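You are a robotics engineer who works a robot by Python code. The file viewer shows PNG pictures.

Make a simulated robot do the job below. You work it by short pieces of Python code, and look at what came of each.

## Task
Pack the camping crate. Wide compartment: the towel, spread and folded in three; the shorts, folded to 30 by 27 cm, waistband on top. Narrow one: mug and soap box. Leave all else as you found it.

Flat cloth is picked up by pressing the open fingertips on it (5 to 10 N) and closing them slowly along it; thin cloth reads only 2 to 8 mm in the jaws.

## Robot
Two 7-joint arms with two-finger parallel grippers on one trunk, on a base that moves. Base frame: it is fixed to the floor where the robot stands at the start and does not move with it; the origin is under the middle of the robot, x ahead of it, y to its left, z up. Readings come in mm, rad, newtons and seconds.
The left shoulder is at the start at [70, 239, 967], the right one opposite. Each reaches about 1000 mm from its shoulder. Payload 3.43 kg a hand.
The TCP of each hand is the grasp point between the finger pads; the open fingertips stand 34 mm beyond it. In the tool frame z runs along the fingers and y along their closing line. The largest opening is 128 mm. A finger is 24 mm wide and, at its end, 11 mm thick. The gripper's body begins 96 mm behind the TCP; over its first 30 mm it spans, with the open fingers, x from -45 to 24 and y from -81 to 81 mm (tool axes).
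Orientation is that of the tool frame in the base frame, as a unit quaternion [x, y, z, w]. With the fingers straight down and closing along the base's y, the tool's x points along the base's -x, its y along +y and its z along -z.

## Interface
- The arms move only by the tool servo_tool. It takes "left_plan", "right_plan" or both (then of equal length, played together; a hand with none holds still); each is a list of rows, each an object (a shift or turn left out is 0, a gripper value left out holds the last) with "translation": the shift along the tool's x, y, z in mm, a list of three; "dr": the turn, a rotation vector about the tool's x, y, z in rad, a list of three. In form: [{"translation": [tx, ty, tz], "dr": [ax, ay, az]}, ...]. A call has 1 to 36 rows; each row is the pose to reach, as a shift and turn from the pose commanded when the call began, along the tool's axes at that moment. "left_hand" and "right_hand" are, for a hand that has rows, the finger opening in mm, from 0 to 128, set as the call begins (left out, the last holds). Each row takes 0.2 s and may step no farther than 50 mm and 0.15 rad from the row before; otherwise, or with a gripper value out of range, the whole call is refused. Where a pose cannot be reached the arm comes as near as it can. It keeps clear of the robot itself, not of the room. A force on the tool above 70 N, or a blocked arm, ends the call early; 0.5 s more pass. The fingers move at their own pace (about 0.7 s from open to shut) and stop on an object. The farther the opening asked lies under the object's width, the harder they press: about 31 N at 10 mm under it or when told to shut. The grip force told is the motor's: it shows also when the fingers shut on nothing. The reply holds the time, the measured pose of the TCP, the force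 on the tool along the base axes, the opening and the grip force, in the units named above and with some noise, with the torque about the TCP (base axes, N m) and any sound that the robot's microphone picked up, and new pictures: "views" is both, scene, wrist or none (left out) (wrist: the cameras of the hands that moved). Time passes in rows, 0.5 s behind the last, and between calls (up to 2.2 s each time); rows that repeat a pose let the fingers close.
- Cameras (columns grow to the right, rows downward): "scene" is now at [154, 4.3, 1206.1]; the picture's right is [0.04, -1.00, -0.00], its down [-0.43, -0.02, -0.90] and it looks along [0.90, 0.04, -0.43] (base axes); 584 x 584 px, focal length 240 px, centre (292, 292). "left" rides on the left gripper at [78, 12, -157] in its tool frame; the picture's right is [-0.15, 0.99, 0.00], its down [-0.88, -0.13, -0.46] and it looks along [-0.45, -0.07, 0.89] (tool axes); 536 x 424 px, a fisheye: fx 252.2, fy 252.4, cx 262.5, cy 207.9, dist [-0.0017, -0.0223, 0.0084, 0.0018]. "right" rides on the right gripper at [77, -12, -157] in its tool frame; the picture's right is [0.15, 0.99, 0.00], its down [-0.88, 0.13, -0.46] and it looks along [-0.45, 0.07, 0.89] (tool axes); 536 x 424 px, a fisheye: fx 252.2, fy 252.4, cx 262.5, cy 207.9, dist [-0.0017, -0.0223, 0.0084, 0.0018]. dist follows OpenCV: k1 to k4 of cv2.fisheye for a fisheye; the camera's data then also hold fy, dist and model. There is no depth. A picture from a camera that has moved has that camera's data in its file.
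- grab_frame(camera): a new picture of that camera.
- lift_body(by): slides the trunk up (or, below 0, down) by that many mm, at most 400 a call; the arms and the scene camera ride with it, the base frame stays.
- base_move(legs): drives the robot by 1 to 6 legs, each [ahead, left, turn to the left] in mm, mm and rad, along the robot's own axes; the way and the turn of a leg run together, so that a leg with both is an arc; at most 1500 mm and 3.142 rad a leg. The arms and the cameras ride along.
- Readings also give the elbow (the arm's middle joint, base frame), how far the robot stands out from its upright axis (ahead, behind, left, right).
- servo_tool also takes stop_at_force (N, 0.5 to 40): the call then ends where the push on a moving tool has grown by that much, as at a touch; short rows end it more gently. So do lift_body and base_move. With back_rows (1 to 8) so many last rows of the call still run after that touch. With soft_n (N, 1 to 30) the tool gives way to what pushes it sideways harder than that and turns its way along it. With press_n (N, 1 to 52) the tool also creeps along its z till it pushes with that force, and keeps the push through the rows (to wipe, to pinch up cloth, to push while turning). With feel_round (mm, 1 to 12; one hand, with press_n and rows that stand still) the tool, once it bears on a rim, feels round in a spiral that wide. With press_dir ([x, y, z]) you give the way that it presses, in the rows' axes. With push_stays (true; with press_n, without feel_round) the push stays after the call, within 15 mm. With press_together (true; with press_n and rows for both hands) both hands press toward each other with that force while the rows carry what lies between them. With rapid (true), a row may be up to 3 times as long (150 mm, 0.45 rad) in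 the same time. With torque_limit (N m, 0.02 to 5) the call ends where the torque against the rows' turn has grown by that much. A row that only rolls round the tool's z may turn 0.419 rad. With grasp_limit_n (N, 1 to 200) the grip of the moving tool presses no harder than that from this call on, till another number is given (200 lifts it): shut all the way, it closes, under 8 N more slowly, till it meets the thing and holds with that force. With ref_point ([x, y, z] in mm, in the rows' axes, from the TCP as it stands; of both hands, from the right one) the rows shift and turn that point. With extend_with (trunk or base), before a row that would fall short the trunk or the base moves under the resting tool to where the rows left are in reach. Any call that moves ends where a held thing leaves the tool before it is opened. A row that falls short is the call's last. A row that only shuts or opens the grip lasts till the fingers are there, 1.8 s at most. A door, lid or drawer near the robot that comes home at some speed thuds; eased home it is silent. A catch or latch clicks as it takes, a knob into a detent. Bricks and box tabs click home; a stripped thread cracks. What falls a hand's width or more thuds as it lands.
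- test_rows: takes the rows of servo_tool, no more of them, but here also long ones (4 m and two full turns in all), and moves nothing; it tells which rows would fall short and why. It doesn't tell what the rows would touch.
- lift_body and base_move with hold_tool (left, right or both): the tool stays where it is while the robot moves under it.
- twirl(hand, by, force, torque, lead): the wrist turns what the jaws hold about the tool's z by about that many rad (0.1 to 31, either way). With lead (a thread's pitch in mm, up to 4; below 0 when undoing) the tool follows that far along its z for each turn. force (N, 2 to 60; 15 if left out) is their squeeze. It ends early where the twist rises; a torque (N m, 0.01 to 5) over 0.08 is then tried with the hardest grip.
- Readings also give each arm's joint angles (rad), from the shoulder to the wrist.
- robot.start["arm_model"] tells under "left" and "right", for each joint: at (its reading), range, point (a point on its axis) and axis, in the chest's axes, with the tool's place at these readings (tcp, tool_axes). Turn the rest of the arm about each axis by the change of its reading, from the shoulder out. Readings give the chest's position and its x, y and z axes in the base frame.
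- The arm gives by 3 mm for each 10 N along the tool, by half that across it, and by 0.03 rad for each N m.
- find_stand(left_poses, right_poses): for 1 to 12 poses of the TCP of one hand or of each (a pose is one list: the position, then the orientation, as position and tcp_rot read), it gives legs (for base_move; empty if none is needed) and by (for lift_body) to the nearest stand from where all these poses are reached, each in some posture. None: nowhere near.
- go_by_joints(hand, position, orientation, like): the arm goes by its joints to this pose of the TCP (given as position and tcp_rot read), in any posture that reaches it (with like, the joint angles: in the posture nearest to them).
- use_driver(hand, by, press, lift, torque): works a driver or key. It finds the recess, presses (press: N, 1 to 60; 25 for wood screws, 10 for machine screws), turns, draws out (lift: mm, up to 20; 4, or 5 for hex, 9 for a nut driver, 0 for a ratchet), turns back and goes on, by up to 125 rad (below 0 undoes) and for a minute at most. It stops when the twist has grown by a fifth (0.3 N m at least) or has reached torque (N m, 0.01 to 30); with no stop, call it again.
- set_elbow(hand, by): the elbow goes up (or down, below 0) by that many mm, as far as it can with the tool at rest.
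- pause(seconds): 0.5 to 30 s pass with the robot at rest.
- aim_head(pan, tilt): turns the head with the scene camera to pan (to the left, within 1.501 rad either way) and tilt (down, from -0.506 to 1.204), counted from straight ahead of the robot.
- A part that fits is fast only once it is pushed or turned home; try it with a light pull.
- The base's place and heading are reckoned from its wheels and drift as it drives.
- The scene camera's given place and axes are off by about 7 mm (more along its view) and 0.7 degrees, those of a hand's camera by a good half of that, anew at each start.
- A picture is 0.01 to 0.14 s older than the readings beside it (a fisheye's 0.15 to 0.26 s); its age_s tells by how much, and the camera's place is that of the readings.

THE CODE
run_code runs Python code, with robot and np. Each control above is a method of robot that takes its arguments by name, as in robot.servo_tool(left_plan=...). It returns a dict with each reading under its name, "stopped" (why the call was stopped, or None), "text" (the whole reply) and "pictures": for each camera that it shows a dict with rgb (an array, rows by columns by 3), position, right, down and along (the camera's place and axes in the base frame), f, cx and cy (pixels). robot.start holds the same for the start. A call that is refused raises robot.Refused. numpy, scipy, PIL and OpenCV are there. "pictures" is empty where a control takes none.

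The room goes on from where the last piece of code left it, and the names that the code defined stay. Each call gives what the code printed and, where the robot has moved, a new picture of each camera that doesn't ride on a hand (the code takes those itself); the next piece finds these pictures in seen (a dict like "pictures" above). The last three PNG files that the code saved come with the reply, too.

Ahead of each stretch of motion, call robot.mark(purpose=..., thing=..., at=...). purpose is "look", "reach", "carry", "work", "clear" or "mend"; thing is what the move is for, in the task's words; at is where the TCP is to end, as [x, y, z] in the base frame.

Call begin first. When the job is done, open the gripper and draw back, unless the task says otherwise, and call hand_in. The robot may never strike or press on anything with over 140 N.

Request:
begin()

```text
The code runs in /workdir/runs/start0.
clock: 0.0
left_position: [531.0, 274.6, 943.2]
left_tcp_rot: [0.0, 1.0, 0.0, -0.001]
left_force: [0.0, 0.0, 0.0]
left_wrist_torque: [0.0, 0.0, 0.0]
left_width: 128.1
left_gripper_force: 0.1
left_joint angles: [2.15, 0.859, -1.766, 1.892, -1.14, 1.688, -2.119]
left_elbow: [328.0, 543.0, 1128.0]
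right_position: [547.5, -250.5, 932.8]
right_tcp_rot: [0.0, 1.0, 0.0, 0.0]
right_force: [0.0, 0.0, 0.0]
right_wrist_torque: [0.0, 0.0, 0.0]
right_width: 128.1
right_gripper_force: 0.1
right_joint angles: [2.054, 0.805, -1.679, 1.859, 1.958, -1.705, 1.061]
right_elbow: [355.0, -526.0, 1113.0]
trunk travel left (down, up): [-447.0, 493.0]
robot x, y, heading: [-2.4, 1.7, 0.0]
stands out: [600.0, 300.0, 620.0, 600.0]
chest position: [3.7, 0.1, 966.7]
chest axes: [[1.0, 0.0, -0.0038], [0.0, 1.0, -0.0001], [0.0038, 0.0001, 1.0]]
head pan, tilt: [0.042, 0.443]
at 0 s; pictures: scene
```

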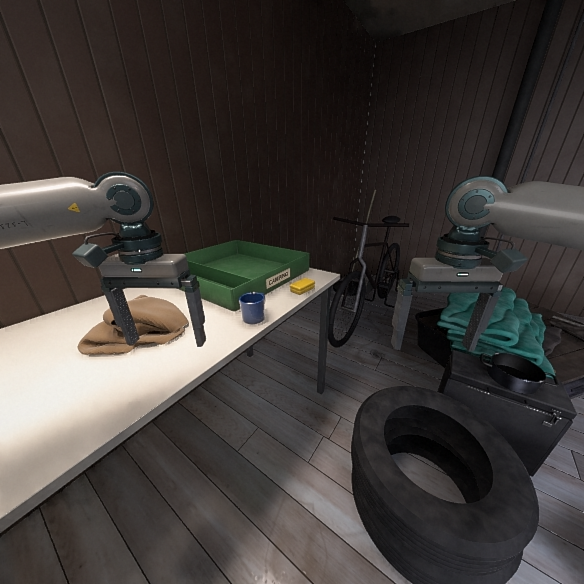

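```python
from PIL import Image
import json
s=robot.start
for k,v in s.items():
    if k not in('pictures','text'): print(k, v if k!='arm_model' else json.dumps(v))
def save(p,name,scale=2):
    im=Image.fromarray(np.asarray(p['rgb']).astype(np.uint8))
    im=im.resize((int(im.width*scale),int(im.height*scale)),Image.LANCZOS); im.save(name)
P={}
for c in ['scene','left','right']:
    r=robot.grab_frame(camera=c)
    p=r['pictures'][c]; P[c]=p
    print(c,{k:v for k,v in p.items() if k!='rgb'})
    save(p,c+'.png',2)
```

```text
stopped None
clock 0.0
left_position [531.0, 274.6, 943.2]
left_tcp_rot [0.0, 1.0, 0.0, -0.001]
left_force [0.0, 0.0, 0.0]
left_wrist_torque [0.0, 0.0, 0.0]
left_width 128.1
left_gripper_force 0.1
left_joint angles [2.15, 0.859, -1.766, 1.892, -1.14, 1.688, -2.119]
left_elbow [328.0, 543.0, 1128.0]
right_position [547.5, -250.5, 932.8]
right_tcp_rot [0.0, 1.0, 0.0, 0.0]
right_force [0.0, 0.0, 0.0]
right_wrist_torque [0.0, 0.0, 0.0]
right_width 128.1
right_gripper_force 0.1
right_joint angles [2.054, 0.805, -1.679, 1.859, 1.958, -1.705, 1.061]
right_elbow [355.0, -526.0, 1113.0]
trunk travel left (down, up) [-447.0, 493.0]
robot x, y, heading [-2.4, 1.7, 0.0]
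stands out [600.0, 300.0, 620.0, 600.0]
chest position [3.7, 0.1, 966.7]
chest axes [[1.0, 0.0, -0.0038], [0.0, 1.0, -0.0001], [0.0038, 0.0001, 1.0]]
head pan, tilt [0.042, 0.443]
arm_model {"left": {"at": [2.1499, 0.85888, -1.76627, 1.89211, -1.14022, 1.68808, -2.11935], "range": [[-1.15192, 2.96706], [-0.40143, 2.56563], [-2.56563, 2.56563], [0.03491, 2.51327], [-2.86234, 2.86234], [-2.00713, 2.00713], [-3.00197, 3.00197]], "point": [[66.3, 163.2, 0.6], [66.3, 239.4, 0.6], [136.4, 336.7, 46.9], [323.7, 542.8, 162.8], [403.8, 468.4, 189.4], [522.3, 274.5, 217.0], [522.6, 274.4, 162.0]], "axis": [[0.0, -1.0, -0.0001], [-0.5505, -0.0001, 0.8349], [-0.5454, -0.7571, -0.3597], [0.4172, 0.127, -0.8999], [-0.5175, 0.8471, -0.1204], [0.853, 0.5219, 0.0052], [-0.0062, 0.0001, 1.0]], "slides": [false, false, false, false, false, false, false], "tcp": [523.7, 274.4, -19.0], "tool_axes": [[-1.0, -0.0005, -0.0062], [-0.0005, 1.0, -0.0001], [0.0062, -0.0001, -1.0]]}, "right": {"at": [2.05443, 0.80495, -1.67866, 1.85825, 1.95791, -1.70606, 1.06168], "range": [[-1.15192, 2.96706], [-0.40143, 2.56563], [-2.56563, 2.56563], [0.03491, 2.51327], [-2.86234, 2.86234], [-2.00713, 2.00713], [-3.00197, 3.00197]], "point": [[66.3, -163.4, 0.6], [66.3, -239.5, 0.6], [145.0, -332.2, 42.3], [351.0, -525.8, 147.5], [428.4, -448.8, 174.8], [538.7, -250.8, 206.5], [539.1, -250.8, 151.5]], "axis": [[0.0, -1.0, -0.0001], [0.4683, 0.0001, -0.8836], [0.6125, -0.7208, 0.3246], [-0.397, 0.0746, 0.9148], [0.482, 0.8652, 0.1386], [0.8732, -0.4874, 0.0059], [0.007, 0.0004, -1.0]], "slides": [false, false, false, false, false, false, false], "tcp": [540.4, -250.7, -29.5], "tool_axes": [[-1.0, 0.0, -0.007], [0.0, 1.0, 0.0004], [0.007, 0.0004, -1.0]]}}
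scene {'position': array([ 154. ,    4.3, 1206.1]), 'right': array([ 4.260e-02, -9.991e-01, -1.000e-04]), 'down': array([-0.4313, -0.0183, -0.902 ]), 'along': array([ 0.9012,  0.0384, -0.4317]), 'f': 239.8, 'cx': 292.0, 'cy': 292.0, 'age_s': 0.05}
left {'position': array([ 454.5,  285.8, 1099.6]), 'right': array([ 0.1457,  0.9893, -0.0012]), 'down': array([ 0.8813, -0.1292,  0.4545]), 'along': array([ 0.4495, -0.0673, -0.8907]), 'f': 252.2, 'cx': 262.5, 'cy': 207.9, 'fy': 252.4, 'dist': array([-0.0017, -0.0223,  0.0084,  0.0018]), 'model': 'fisheye', 'age_s': 0.212}
right {'position': array([ 469.4, -261.2, 1089.1]), 'right': array([-1.465e-01,  9.892e-01, -2.000e-04]), 'down': array([0.8809, 0.1305, 0.455 ]), 'along': array([ 0.4501,  0.0666, -0.8905]), 'f': 252.2, 'cx': 262.5, 'cy': 207.9, 'fy': 252.4, 'dist': array([-0.0017, -0.0223,  0.0084,  0.0018]), 'model': 'fisheye', 'age_s': 0.201}
at 0 s; pictures: scene.png, left.png, right.png
```

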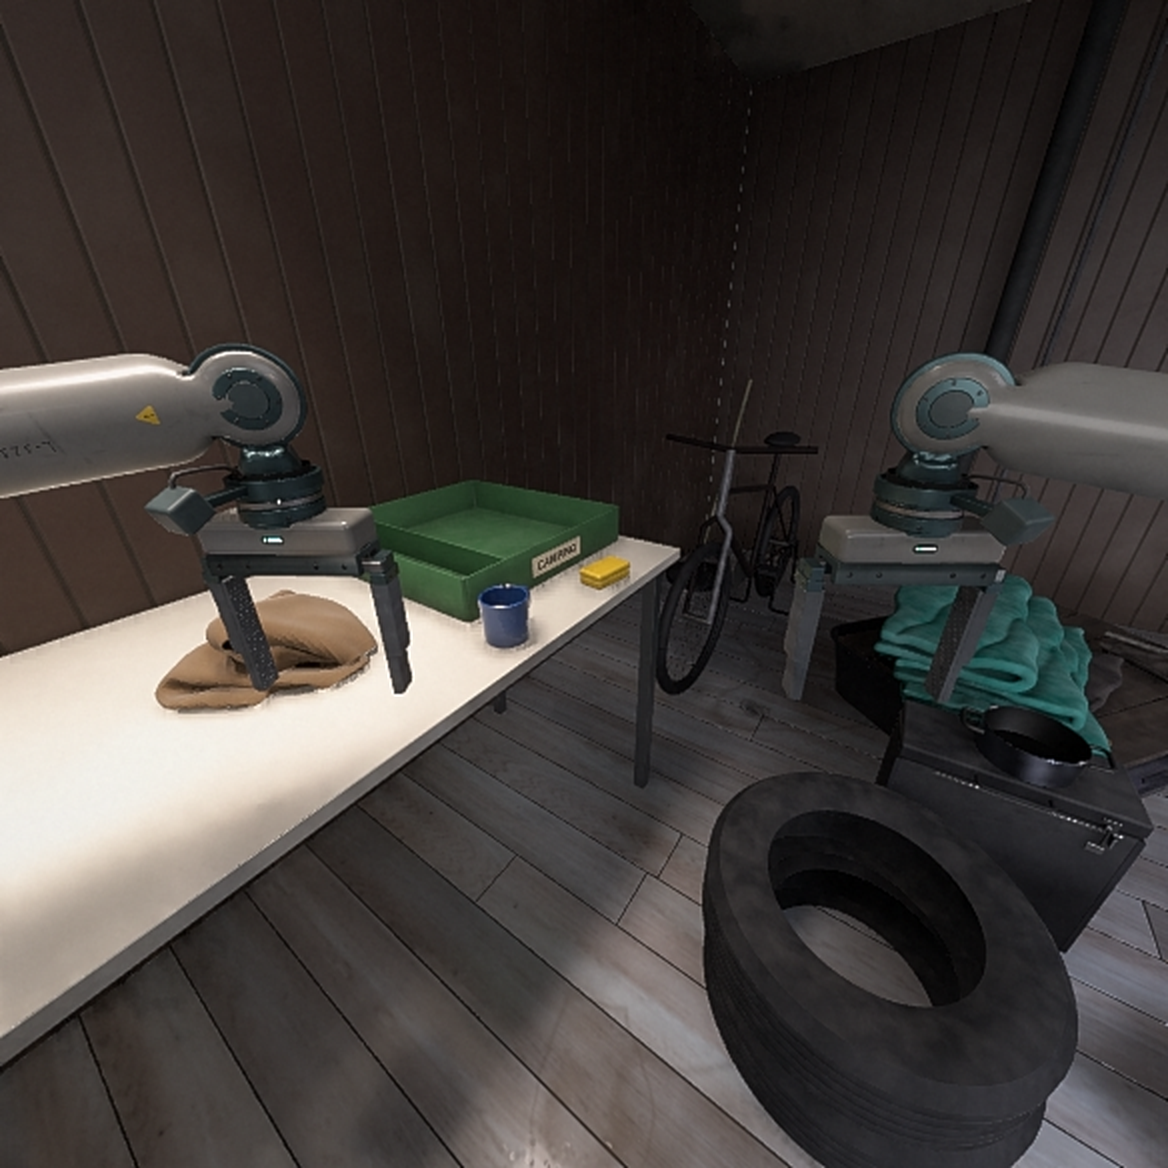

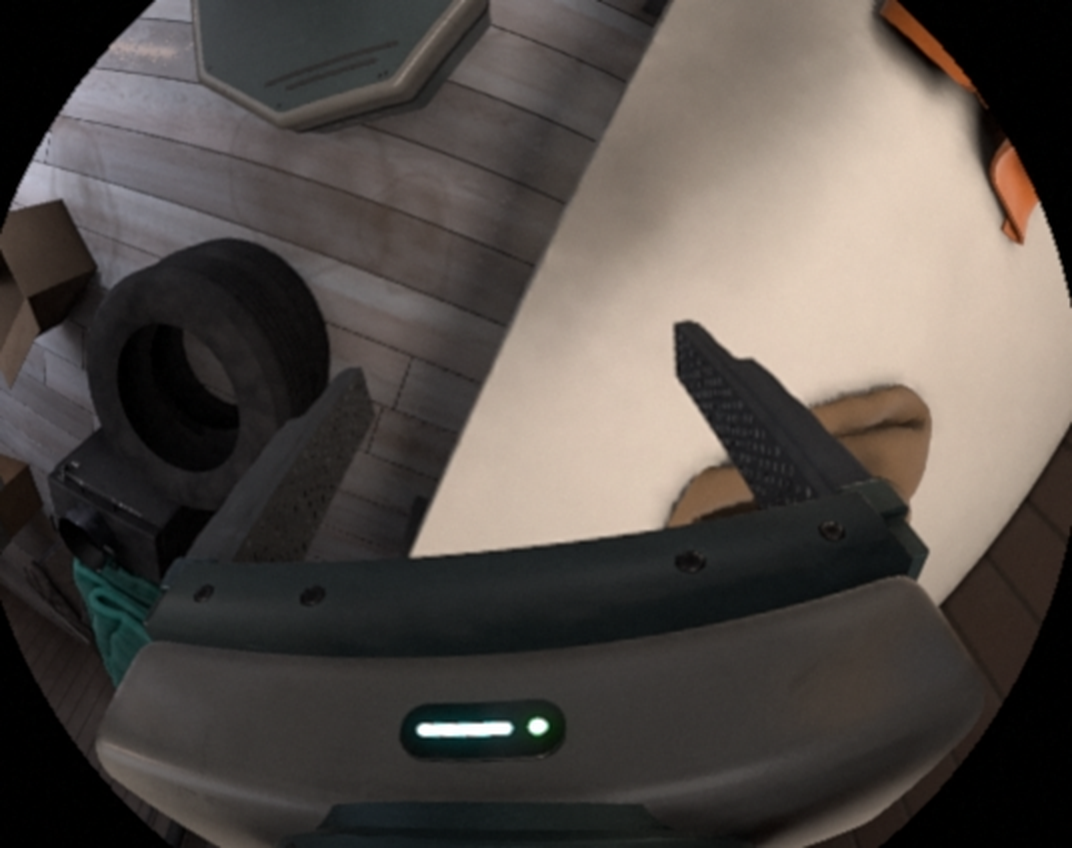

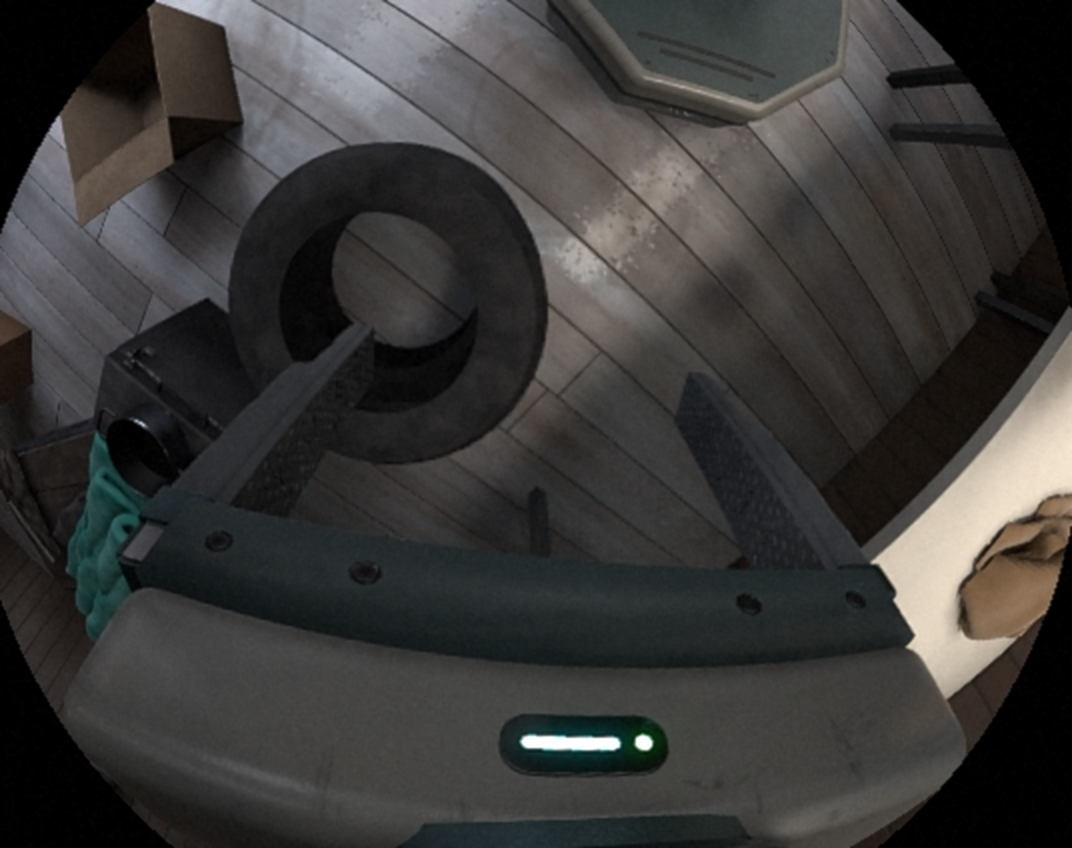

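```python
robot.mark(purpose="look", thing="table with towel and shorts", at=[531,275,943])
r=robot.aim_head(pan=1.1,tilt=0.6)
print(r['text'])
p=r['pictures']['scene']; P['s1']=p
print({k:v for k,v in p.items() if k!='rgb'})
save(p,'scene.png',2)
```

```text
clock: 1.7
left_position: [531.0, 274.7, 943.3]
left_tcp_rot: [0.0, 1.0, 0.0, -0.001]
left_force: [0.0, -0.2, 0.0]
left_wrist_torque: [0.02, 0.0, 0.0]
left_width: 128.1
left_gripper_force: 0.0
left_joint angles: [2.15, 0.859, -1.766, 1.89, -1.14, 1.689, -2.121]
left_elbow: [328.0, 543.0, 1128.0]
right_position: [547.6, -250.5, 932.9]
right_tcp_rot: [0.0, 1.0, 0.0, -0.001]
right_force: [-0.2, 0.0, -0.1]
right_wrist_torque: [0.0, -0.03, -0.01]
right_width: 128.1
right_gripper_force: 0.1
right_joint angles: [2.054, 0.805, -1.679, 1.857, 1.958, -1.707, 1.061]
right_elbow: [355.0, -526.0, 1113.0]
trunk travel left (down, up): [-447.0, 493.0]
robot x, y, heading: [-2.4, 1.7, 0.0]
stands out: [600.0, 300.0, 620.0, 600.0]
chest position: [3.7, 0.1, 966.7]
chest axes: [[1.0, 0.0, -0.0038], [0.0, 1.0, -0.0001], [0.0038, 0.0001, 1.0]]
head pan, tilt: [1.1, 0.602]
{'position': array([  97.8,   84.8, 1190.8]), 'right': array([ 0.8907, -0.4545, -0.0033]), 'down': array([-0.2604, -0.5042, -0.8234]), 'along': array([ 0.3726,  0.7343, -0.5674]), 'f': 239.8, 'cx': 292.0, 'cy': 292.0, 'age_s': 0.021}
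at 2 s; pictures: scene, scene.png
```

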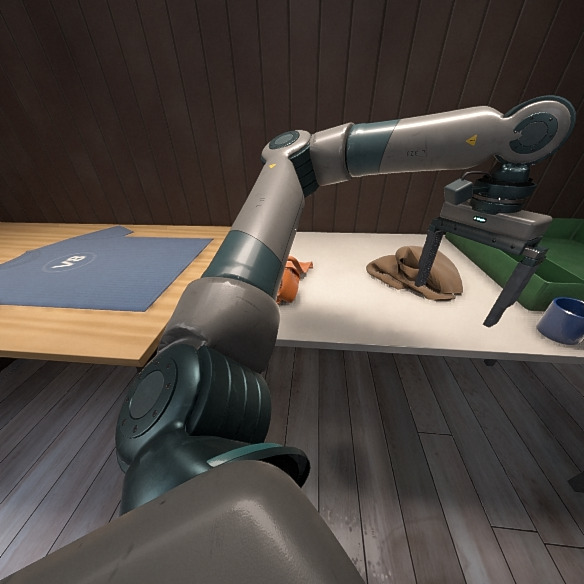

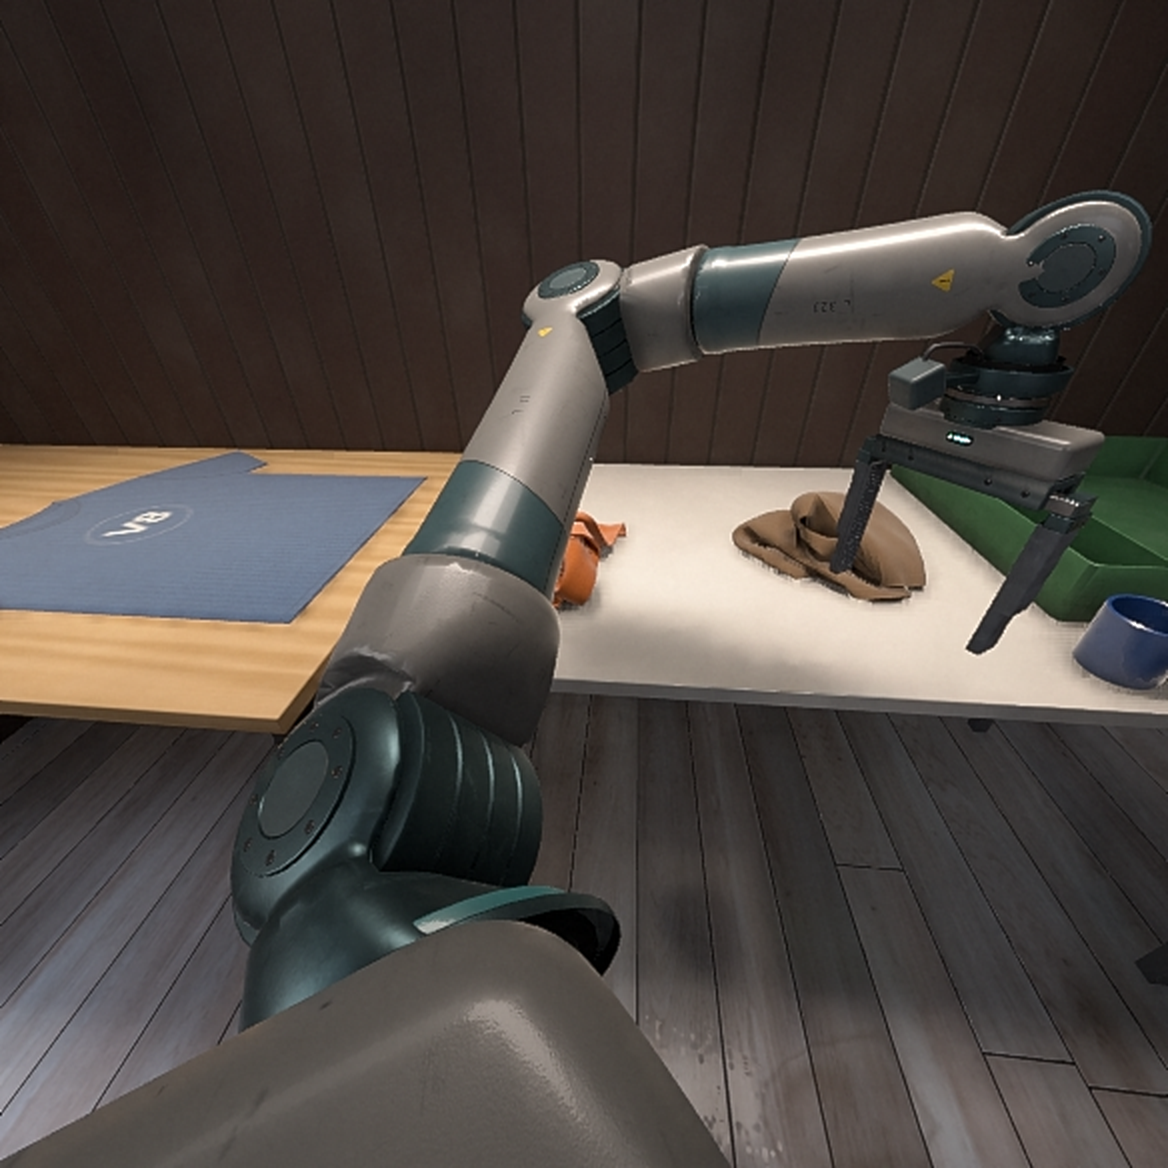

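```python
import cv2
from scipy.spatial.transform import Rotation as Rot
def ray(p,u,v):
    if p.get('model')=='fisheye':
        K=np.array([[p['f'],0,p['cx']],[0,p['fy'],p['cy']],[0,0,1.]])
        xd=(u-p['cx'])/p['f']; yd=(v-p['cy'])/p['fy']
        rd=np.hypot(xd,yd); th=rd; k=p['dist']
        for _ in range(20):
            f=th*(1+k[0]*th**2+k[1]*th**4+k[2]*th**6+k[3]*th**8)-rd
            df=1+3*k[0]*th**2+5*k[1]*th**4+7*k[2]*th**6+9*k[3]*th**8
            th-=f/df
        if rd<1e-9: d=np.array([0,0,1.])
        else: d=np.array([np.sin(th)*xd/rd,np.sin(th)*yd/rd,np.cos(th)])
    else:
        d=np.array([(u-p['cx'])/p['f'],(v-p['cy'])/p['f'],1.])
    w=d[0]*np.array(p['right'])+d[1]*np.array(p['down'])+d[2]*np.array(p['along'])
    return np.array(p['position'],float),w/np.linalg.norm(w)
def hit(p,u,v,z):
    o,d=ray(p,u,v); return o+d*(z-o[2])/d[2]
def proj(p,X):
    X=np.asarray(X,float); d=X-np.array(p['position'])
    x=d@np.array(p['right']); y=d@np.array(p['down']); z=d@np.array(p['along'])
    if p.get('model')=='fisheye':
        r=np.hypot(x,y); th=np.arctan2(r,z); k=p['dist']
        td=th*(1+k[0]*th**2+k[1]*th**4+k[2]*th**6+k[3]*th**8)
        r=np.maximum(r,1e-9)
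        return np.stack([p['cx']+p['f']*td*x/r,p['cy']+p['fy']*td*y/r],-1)
    return np.stack([p['cx']+p['f']*x/z,p['cy']+p['f']*y/z],-1)
def tri(obs):
    A=np.zeros((3,3));b=np.zeros(3);L=[]
    for p,u,v in obs:
        o,d=ray(p,u,v); M=np.eye(3)-np.outer(d,d); A+=M;b+=M@o;L.append((o,M))
    X=np.linalg.solve(A,b)
    return X,[round(float(np.linalg.norm(M@(X-o))),1) for o,M in L]
np.set_printoptions(precision=1,suppress=True)
for z in [700,720,740,760,780,800]:
    print(z)
    a=[hit(P['scene'],u/2,v/2,z)[:2] for u,v in [(0,1040),(340,795),(680,550)]]
    b=[hit(P['left'],u/2,v/2,z)[:2] for u,v in [(668,5),(540,265),(412,552)]]
    c=[hit(P['s1'],u/2,v/2,z)[:2] for u,v in [(555,680),(1160,712)]]
    d=[hit(P['right'],u/2,v/2,z)[:2] for u,v in [(880,560),(1065,335)]]
    d0=a[2]-a[0]; d0/=np.linalg.norm(d0); n=np.array([-d0[1],d0[0]])
    print(np.degrees(np.arctan2(n[1],n[0])),[round(x@n) for x in a],[round(x@n) for x in b],[round(x@n) for x in c],[round(x@n) for x in d], a)
```

```text
700
57.79436334325052 [589, 589, 589] [523, 523, 521] [594, 606] [661, 639] [array([326.4, 490.1]), array([575.4, 333.3]), array([1448. , -216.3])]
720
57.79436334325052 [569, 569, 569] [521, 521, 519] [575, 586] [629, 607] [array([319.6, 470.9]), array([558.7, 320.3]), array([1396.8, -207.6])]
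740
57.79436334325052 [549, 549, 549] [519, 519, 517] [556, 567] [596, 576] [array([312.8, 451.7]), array([542.1, 307.3]), array([1345.7, -198.8])]
760
57.79436334325052 [529, 529, 529] [517, 517, 515] [537, 547] [564, 545] [array([306. , 432.5]), array([525.4, 294.3]), array([1294.6, -190.1])]
780
57.79436334325052 [509, 509, 509] [515, 515, 513] [517, 527] [531, 513] [array([299.2, 413.3]), array([508.8, 281.3]), array([1243.4, -181.4])]
800
57.79436334325052 [489, 489, 489] [513, 513, 512] [498, 508] [499, 482] [array([292.4, 394.1]), array([492.1, 268.3]), array([1192.3, -172.7])]
at 2 s; pictures: none, as the robot has not moved
```

```python
from PIL import ImageDraw
TH=np.radians(57.8); ZT=775.
def T2B(X,Y,z=None):
    c,s_=np.cos(TH),np.sin(TH)
    X=np.asarray(X,float);Y=np.asarray(Y,float)
    return np.stack([c*X-s_*Y,s_*X+c*Y,np.zeros_like(X)+(ZT if z is None else z)],-1)
def B2T(p):
    p=np.asarray(p,float); c,s_=np.cos(TH),np.sin(TH)
    return np.stack([c*p[...,0]+s_*p[...,1],-s_*p[...,0]+c*p[...,1],p[...,2]],-1)
def ortho(p,X0,X1,Y0,Y1,z=None,res=1.0,name=None,grid=100,gain=1.0):
    # picture up = +X, left = +Y
    Xs=np.arange(X1,X0,-res); Ys=np.arange(Y1,Y0,-res)
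    XX,YY=np.meshgrid(Xs,Ys,indexing='ij')
    W=T2B(XX,YY,z); uv=proj(p,W).astype(np.float32)
    ok=((W-np.array(p['position']))@np.array(p['along']))>1
    im=cv2.remap(np.asarray(p['rgb']).astype(np.uint8),uv[...,0],uv[...,1],cv2.INTER_CUBIC)
    im[~ok]=0
    if gain!=1: im=np.clip(im*gain,0,255).astype(np.uint8)
    if name:
        I=Image.fromarray(im); D=ImageDraw.Draw(I,'RGBA')
        if grid:
            for X in np.arange(np.ceil(X0/grid)*grid,X1,grid):
                y=(X1-X)/res; D.line([(0,y),(I.width,y)],fill=(0,255,255,70)); D.text((2,y),str(int(X)),fill=(255,0,0,255))
            for Y in np.arange(np.ceil(Y0/grid)*grid,Y1,grid):
                x=(Y1-Y)/res; D.line([(x,0),(x,I.height)],fill=(0,255,255,70)); D.text((x+2,2),str(int(Y)),fill=(255,0,0,255))
        I.save(name)
    return im
ortho(P['scene'],300,1500,-1400,400,res=1.6,name='a.png');
ortho(P['s1'],300,1500,-1000,1400,res=2,name='b.png');
ortho(P['left'],300,1500,-1000,1400,res=2,name='c.png');
print(B2T(hit(P['scene'],1000/2,900/2,400)))
```

```text
[-199.1 -914.5  400. ]
at 2 s; pictures: a.png, b.png, c.png
```

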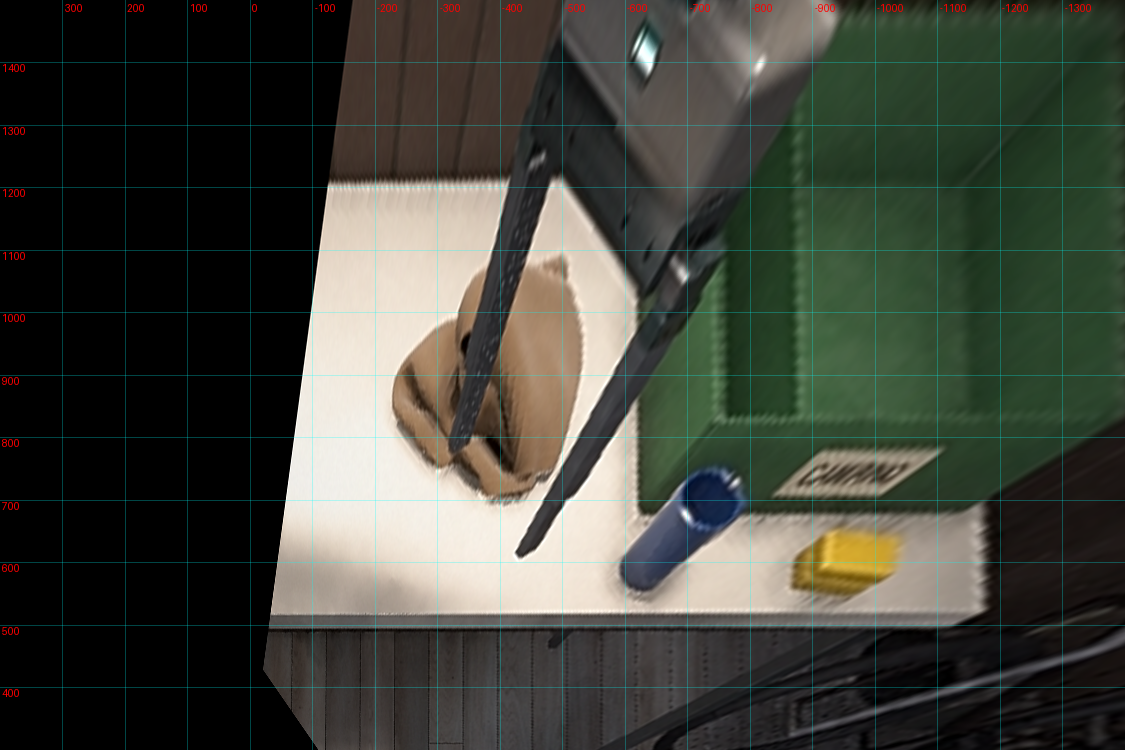

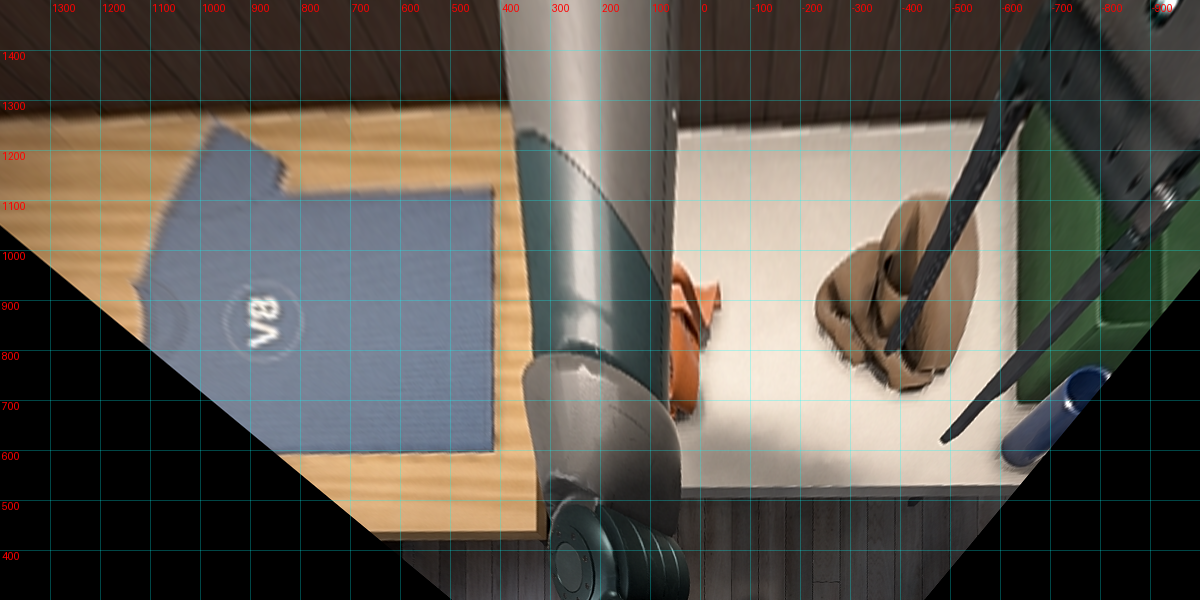

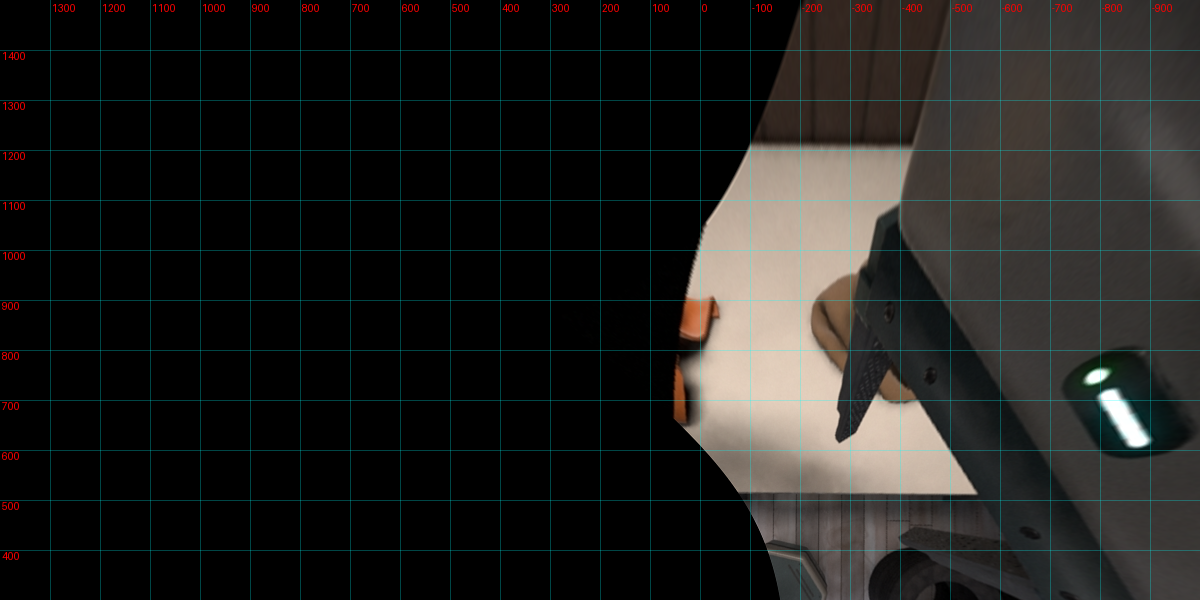

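```python
ortho(P['right'],-900,900,-1500,600,z=0,res=2,name='a.png',gain=1.8);
# tyre top ring: outer points in right cam and scene cam
from scipy.optimize import least_squares
inner_r=[(375,212),(420,218),(465,270),(477,320),(450,390),(390,411),(310,385),(280,300),(305,235)]
inner_s=[(815,812),(870,818),(940,860),(985,935),(975,985),(930,1005),(860,985),(790,920),(768,860),(780,825)]
for z in [300,350,400,450,500]:
    out=[]
    for p,pts in [(P['right'],inner_r),(P['scene'],inner_s)]:
        W=np.array([B2T(hit(p,u/2,v/2,z))[:2] for u,v in pts])
        f=least_squares(lambda c:np.hypot(*(W-c[:2]).T)-c[2],[*W.mean(0),200]); out.append(f.x)
    print(z,out)
ortho(P['right'],-900,900,-1500,600,z=400,res=2,name='b.png',gain=1.8);
ortho(P['scene'],-900,900,-1800,300,z=0,res=2,name='c.png',gain=1.8);
```

```text
300 [array([ -21.4, -868.1,  178.8]), array([ -33.5, -896.1,  177.3])]
350 [array([ -18.2, -847. ,  167.5]), array([ -27. , -853.7,  167.5])]
400 [array([ -15. , -826. ,  156.2]), array([ -20.4, -811.3,  157.7])]
450 [array([ -11.8, -805. ,  144.8]), array([ -13.8, -769. ,  148. ])]
500 [array([  -8.6, -784. ,  133.5]), array([  -7.2, -726.6,  138.2])]
at 2 s; pictures: a.png, b.png, c.png
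```

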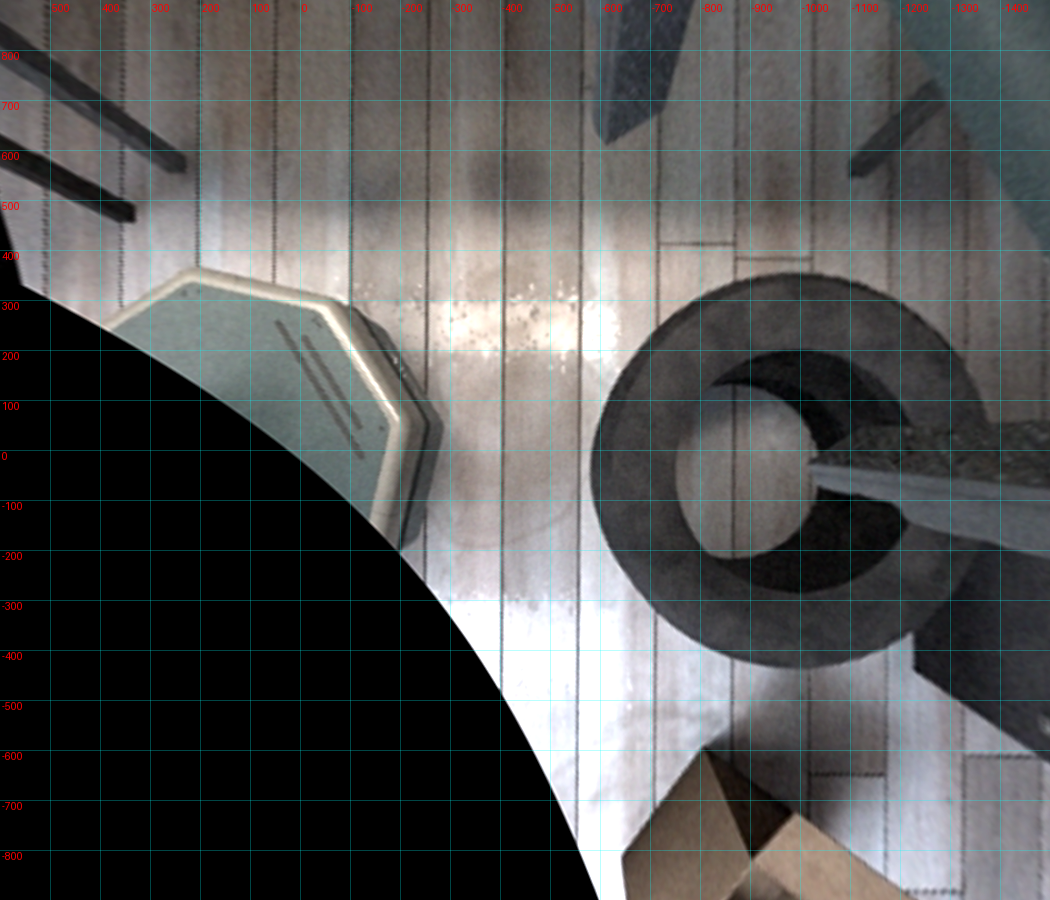

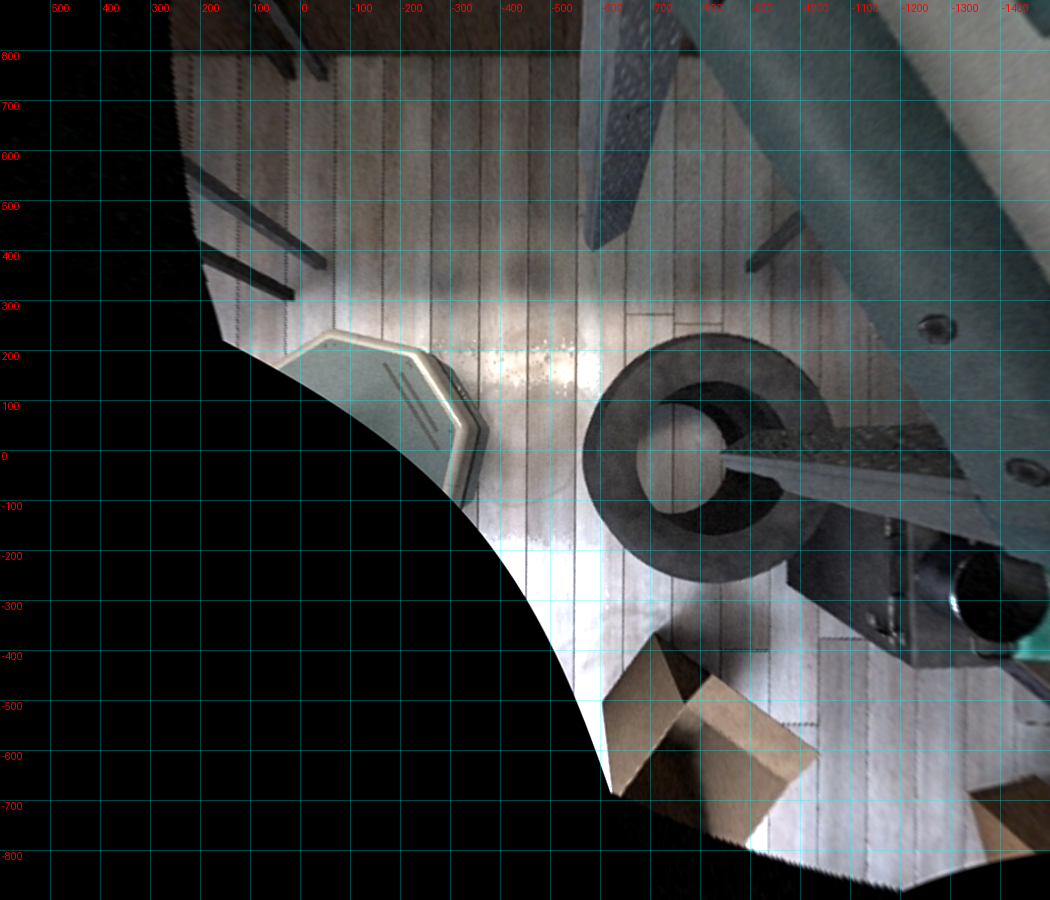

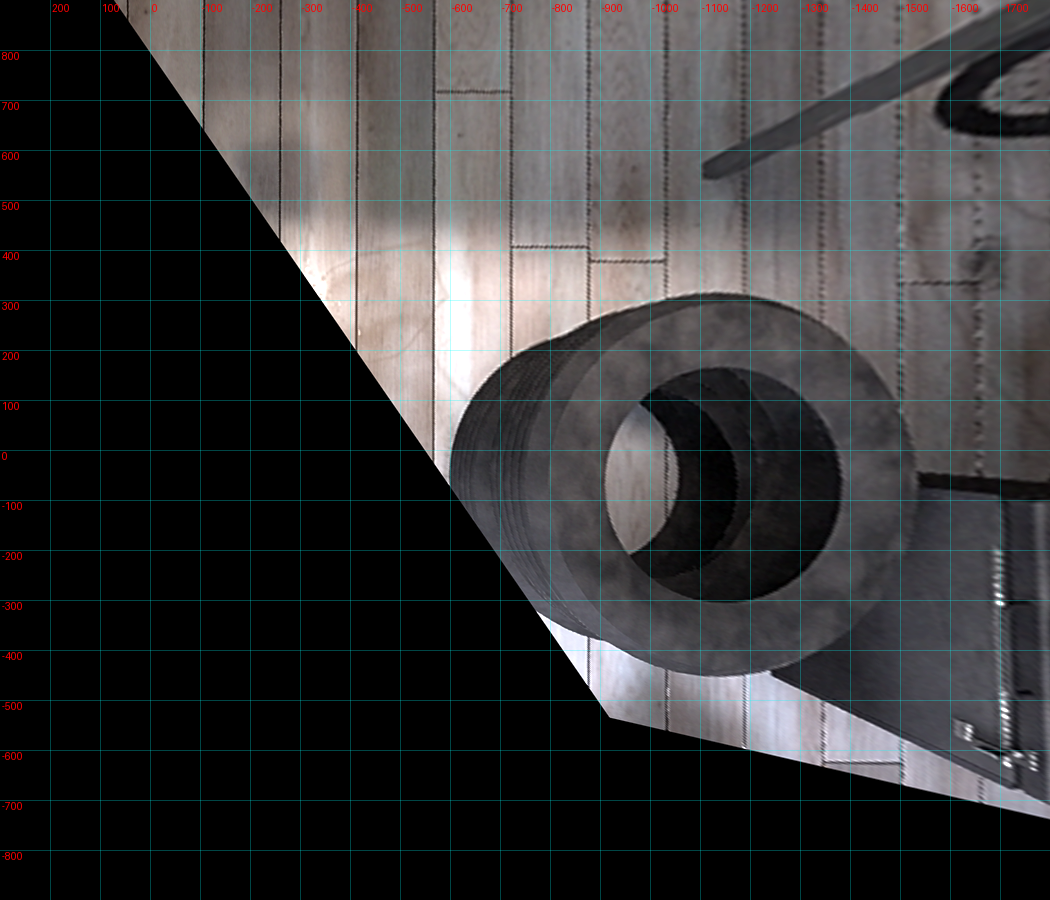

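```python
def arc_leg(cur,goal):
    x,y,h=cur; gx,gy,gh=goal
    d=np.array([gx-x,gy-y]); c,s_=np.cos(h),np.sin(h); d=np.array([c*d[0]+s_*d[1],-s_*d[0]+c*d[1]])
    th=gh-h
    if abs(th)<1e-4: return [float(d[0]),float(d[1]),0.0]
    V=np.array([[np.sin(th),-(1-np.cos(th))],[1-np.cos(th),np.sin(th)]])/th
    v=np.linalg.solve(V,d); return [float(v[0]),float(v[1]),float(th)]
g=T2B(220,-130)
leg=arc_leg([-2.4,1.7,0],[g[0],g[1],TH]); print(leg)
robot.mark(purpose="reach", thing="towel and shorts on the table", at=[float(x) for x in T2B(750,145,1190)])
r=robot.lift_body(by=250)
r=robot.base_move(legs=[leg]); print(r['text'])
r=robot.aim_head(pan=0.0,tilt=0.95)
p=r['pictures']['scene']; P['s2']=p
print({k:v for k,v in p.items() if k!='rgb'})
save(p,'scene.png',2)
ortho(p,400,1300,-900,500,res=1.2,name='a.png');
```

```text
[267.92571258892804, -10.579358653017287, 1.0088003076527223]
clock: 8.4
left_position: [288.9, 711.3, 1192.9]
left_tcp_rot: [-0.479, 0.878, -0.001, -0.002]
left_force: [0.2, 0.5, -0.2]
left_wrist_torque: [-0.1, 0.02, 0.01]
left_width: 128.1
left_gripper_force: 0.0
left_joint angles: [2.152, 0.859, -1.768, 1.892, -1.138, 1.688, -2.121]
left_elbow: [-47.0, 685.0, 1377.9]
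right_position: [739.0, 440.2, 1182.0]
right_tcp_rot: [-0.478, 0.878, 0.0, -0.001]
right_force: [-0.2, -0.1, -0.4]
right_wrist_torque: [0.02, -0.03, 0.01]
right_width: 128.1
right_gripper_force: 0.0
right_joint angles: [2.056, 0.805, -1.681, 1.859, 1.96, -1.705, 1.061]
right_elbow: [865.0, 128.0, 1363.0]
trunk travel left (down, up): [-697.0, 243.0]
robot x, y, heading: [228.6, 116.3, 0.997]
stands out: [600.0, 300.0, 620.0, 600.0]
chest position: [233.6, 119.8, 1216.2]
chest axes: [[0.5426, 0.84, -0.0043], [-0.84, 0.5426, -0.0003], [0.0021, 0.0038, 1.0]]
head pan, tilt: [1.1, 0.602]
{'position': array([ 303.2,  226.8, 1409.8]), 'right': array([ 0.8, -0.5,  0. ]), 'down': array([-0.4, -0.7, -0.6]), 'along': array([ 0.3,  0.5, -0.8]), 'f': 239.8, 'cx': 292.0, 'cy': 292.0, 'age_s': 0.045}
at 10 s; pictures: scene, scene.png, a.png
```

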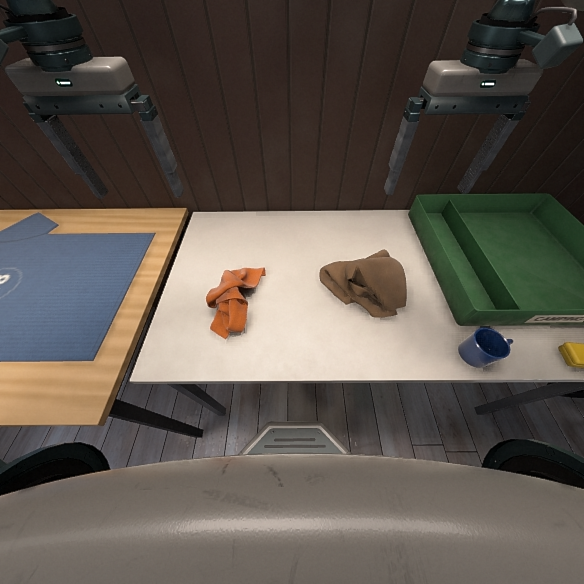

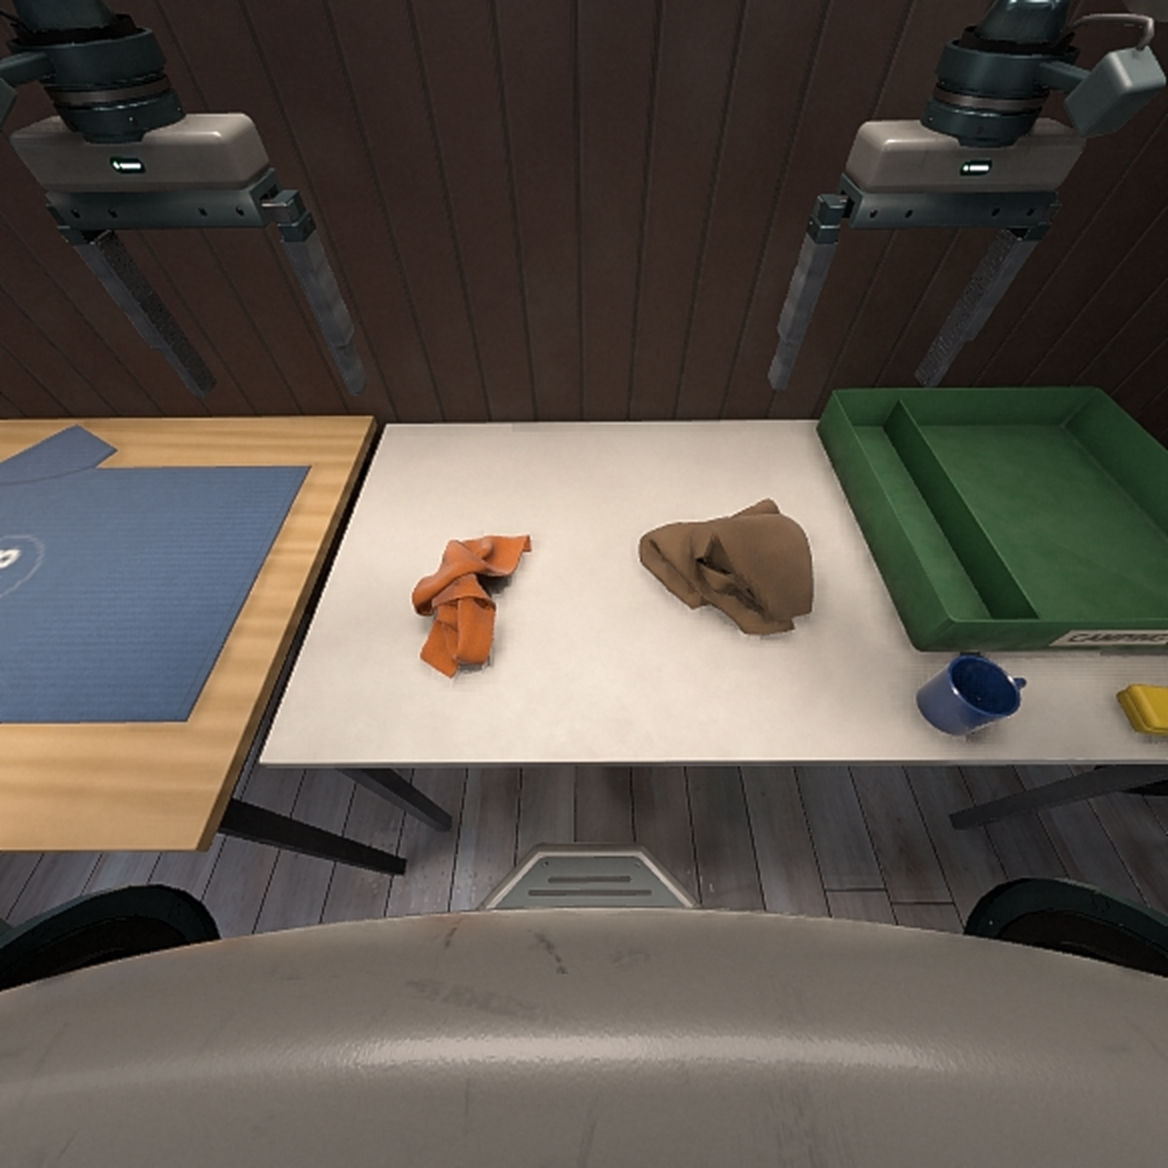

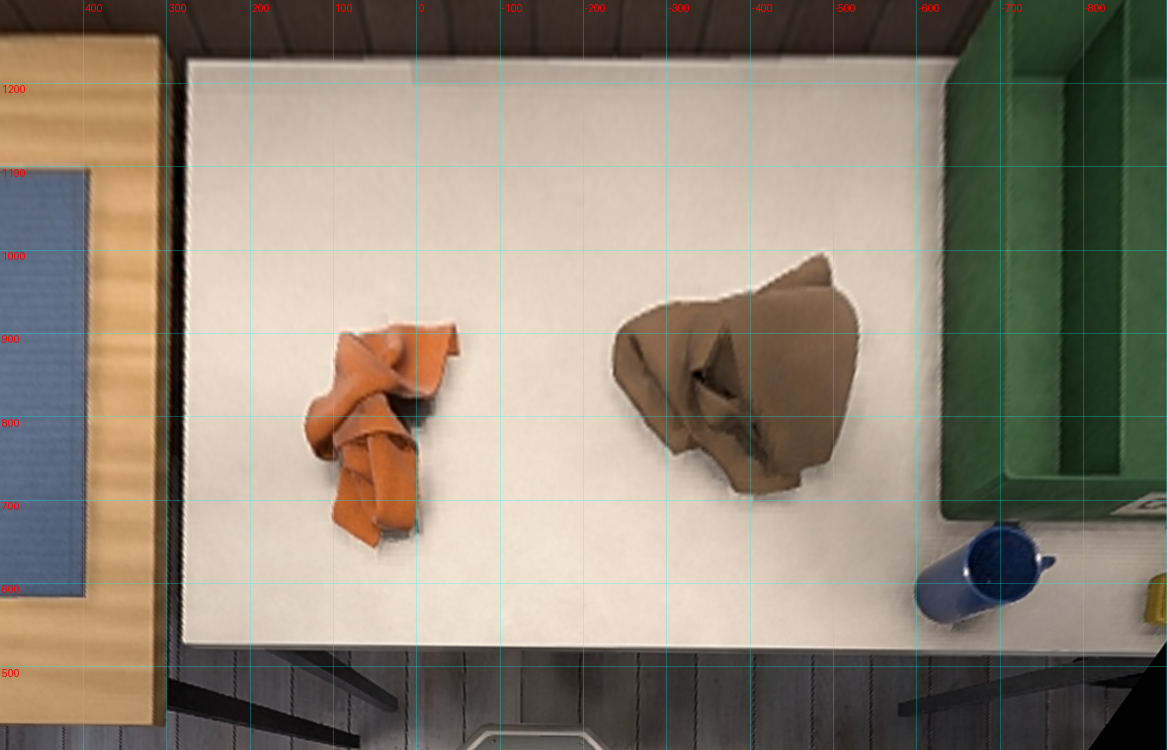

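```python
np.set_printoptions(precision=3,suppress=True)
def grab(c,n=4):
    ps=[robot.grab_frame(camera=c)['pictures'][c] for _ in range(n)]
    p=dict(ps[-1]); p['rgb']=np.mean([np.asarray(q['rgb'],float) for q in ps],0).round().astype(np.uint8)
    for k in ['position']: p[k]=np.mean([q[k] for q in ps],0)
    return p
def crop(p,u0,v0,u1,v1,name,scale=6,gain=1.0,gamma=1.0):
    a=np.asarray(p['rgb'])[v0:v1,u0:u1].astype(float)
    a=255*np.clip(a*gain/255,0,1)**gamma
    im=Image.fromarray(a.astype(np.uint8)).resize(((u1-u0)*scale,(v1-v0)*scale),Image.BICUBIC)
    D=ImageDraw.Draw(im,'RGBA'); st=10 if scale>=6 else 20
    for u in range((u0//st+1)*st,u1,st):
        x=(u-u0+0.5)*scale; D.line([(x,0),(x,6)],fill=(0,255,255,255)); D.text((x+2,6),str(u),fill=(0,255,255,255))
    for v in range((v0//st+1)*st,v1,st):
        y=(v-v0+0.5)*scale; D.line([(0,y),(6,y)],fill=(0,255,255,255)); D.text((8,y-4),str(v),fill=(0,255,255,255))
    im.save(name)
P['s2']=grab('scene',6); P['l2']=grab('left',6); P['r2']=grab('right',6)
crop(P['s2'],190,235,420,350,'a.png',6)
save(P['l2'],'b.png'); save(P['r2'],'c.png')
```

```text
at 10 s; pictures: a.png, b.png, c.png
```

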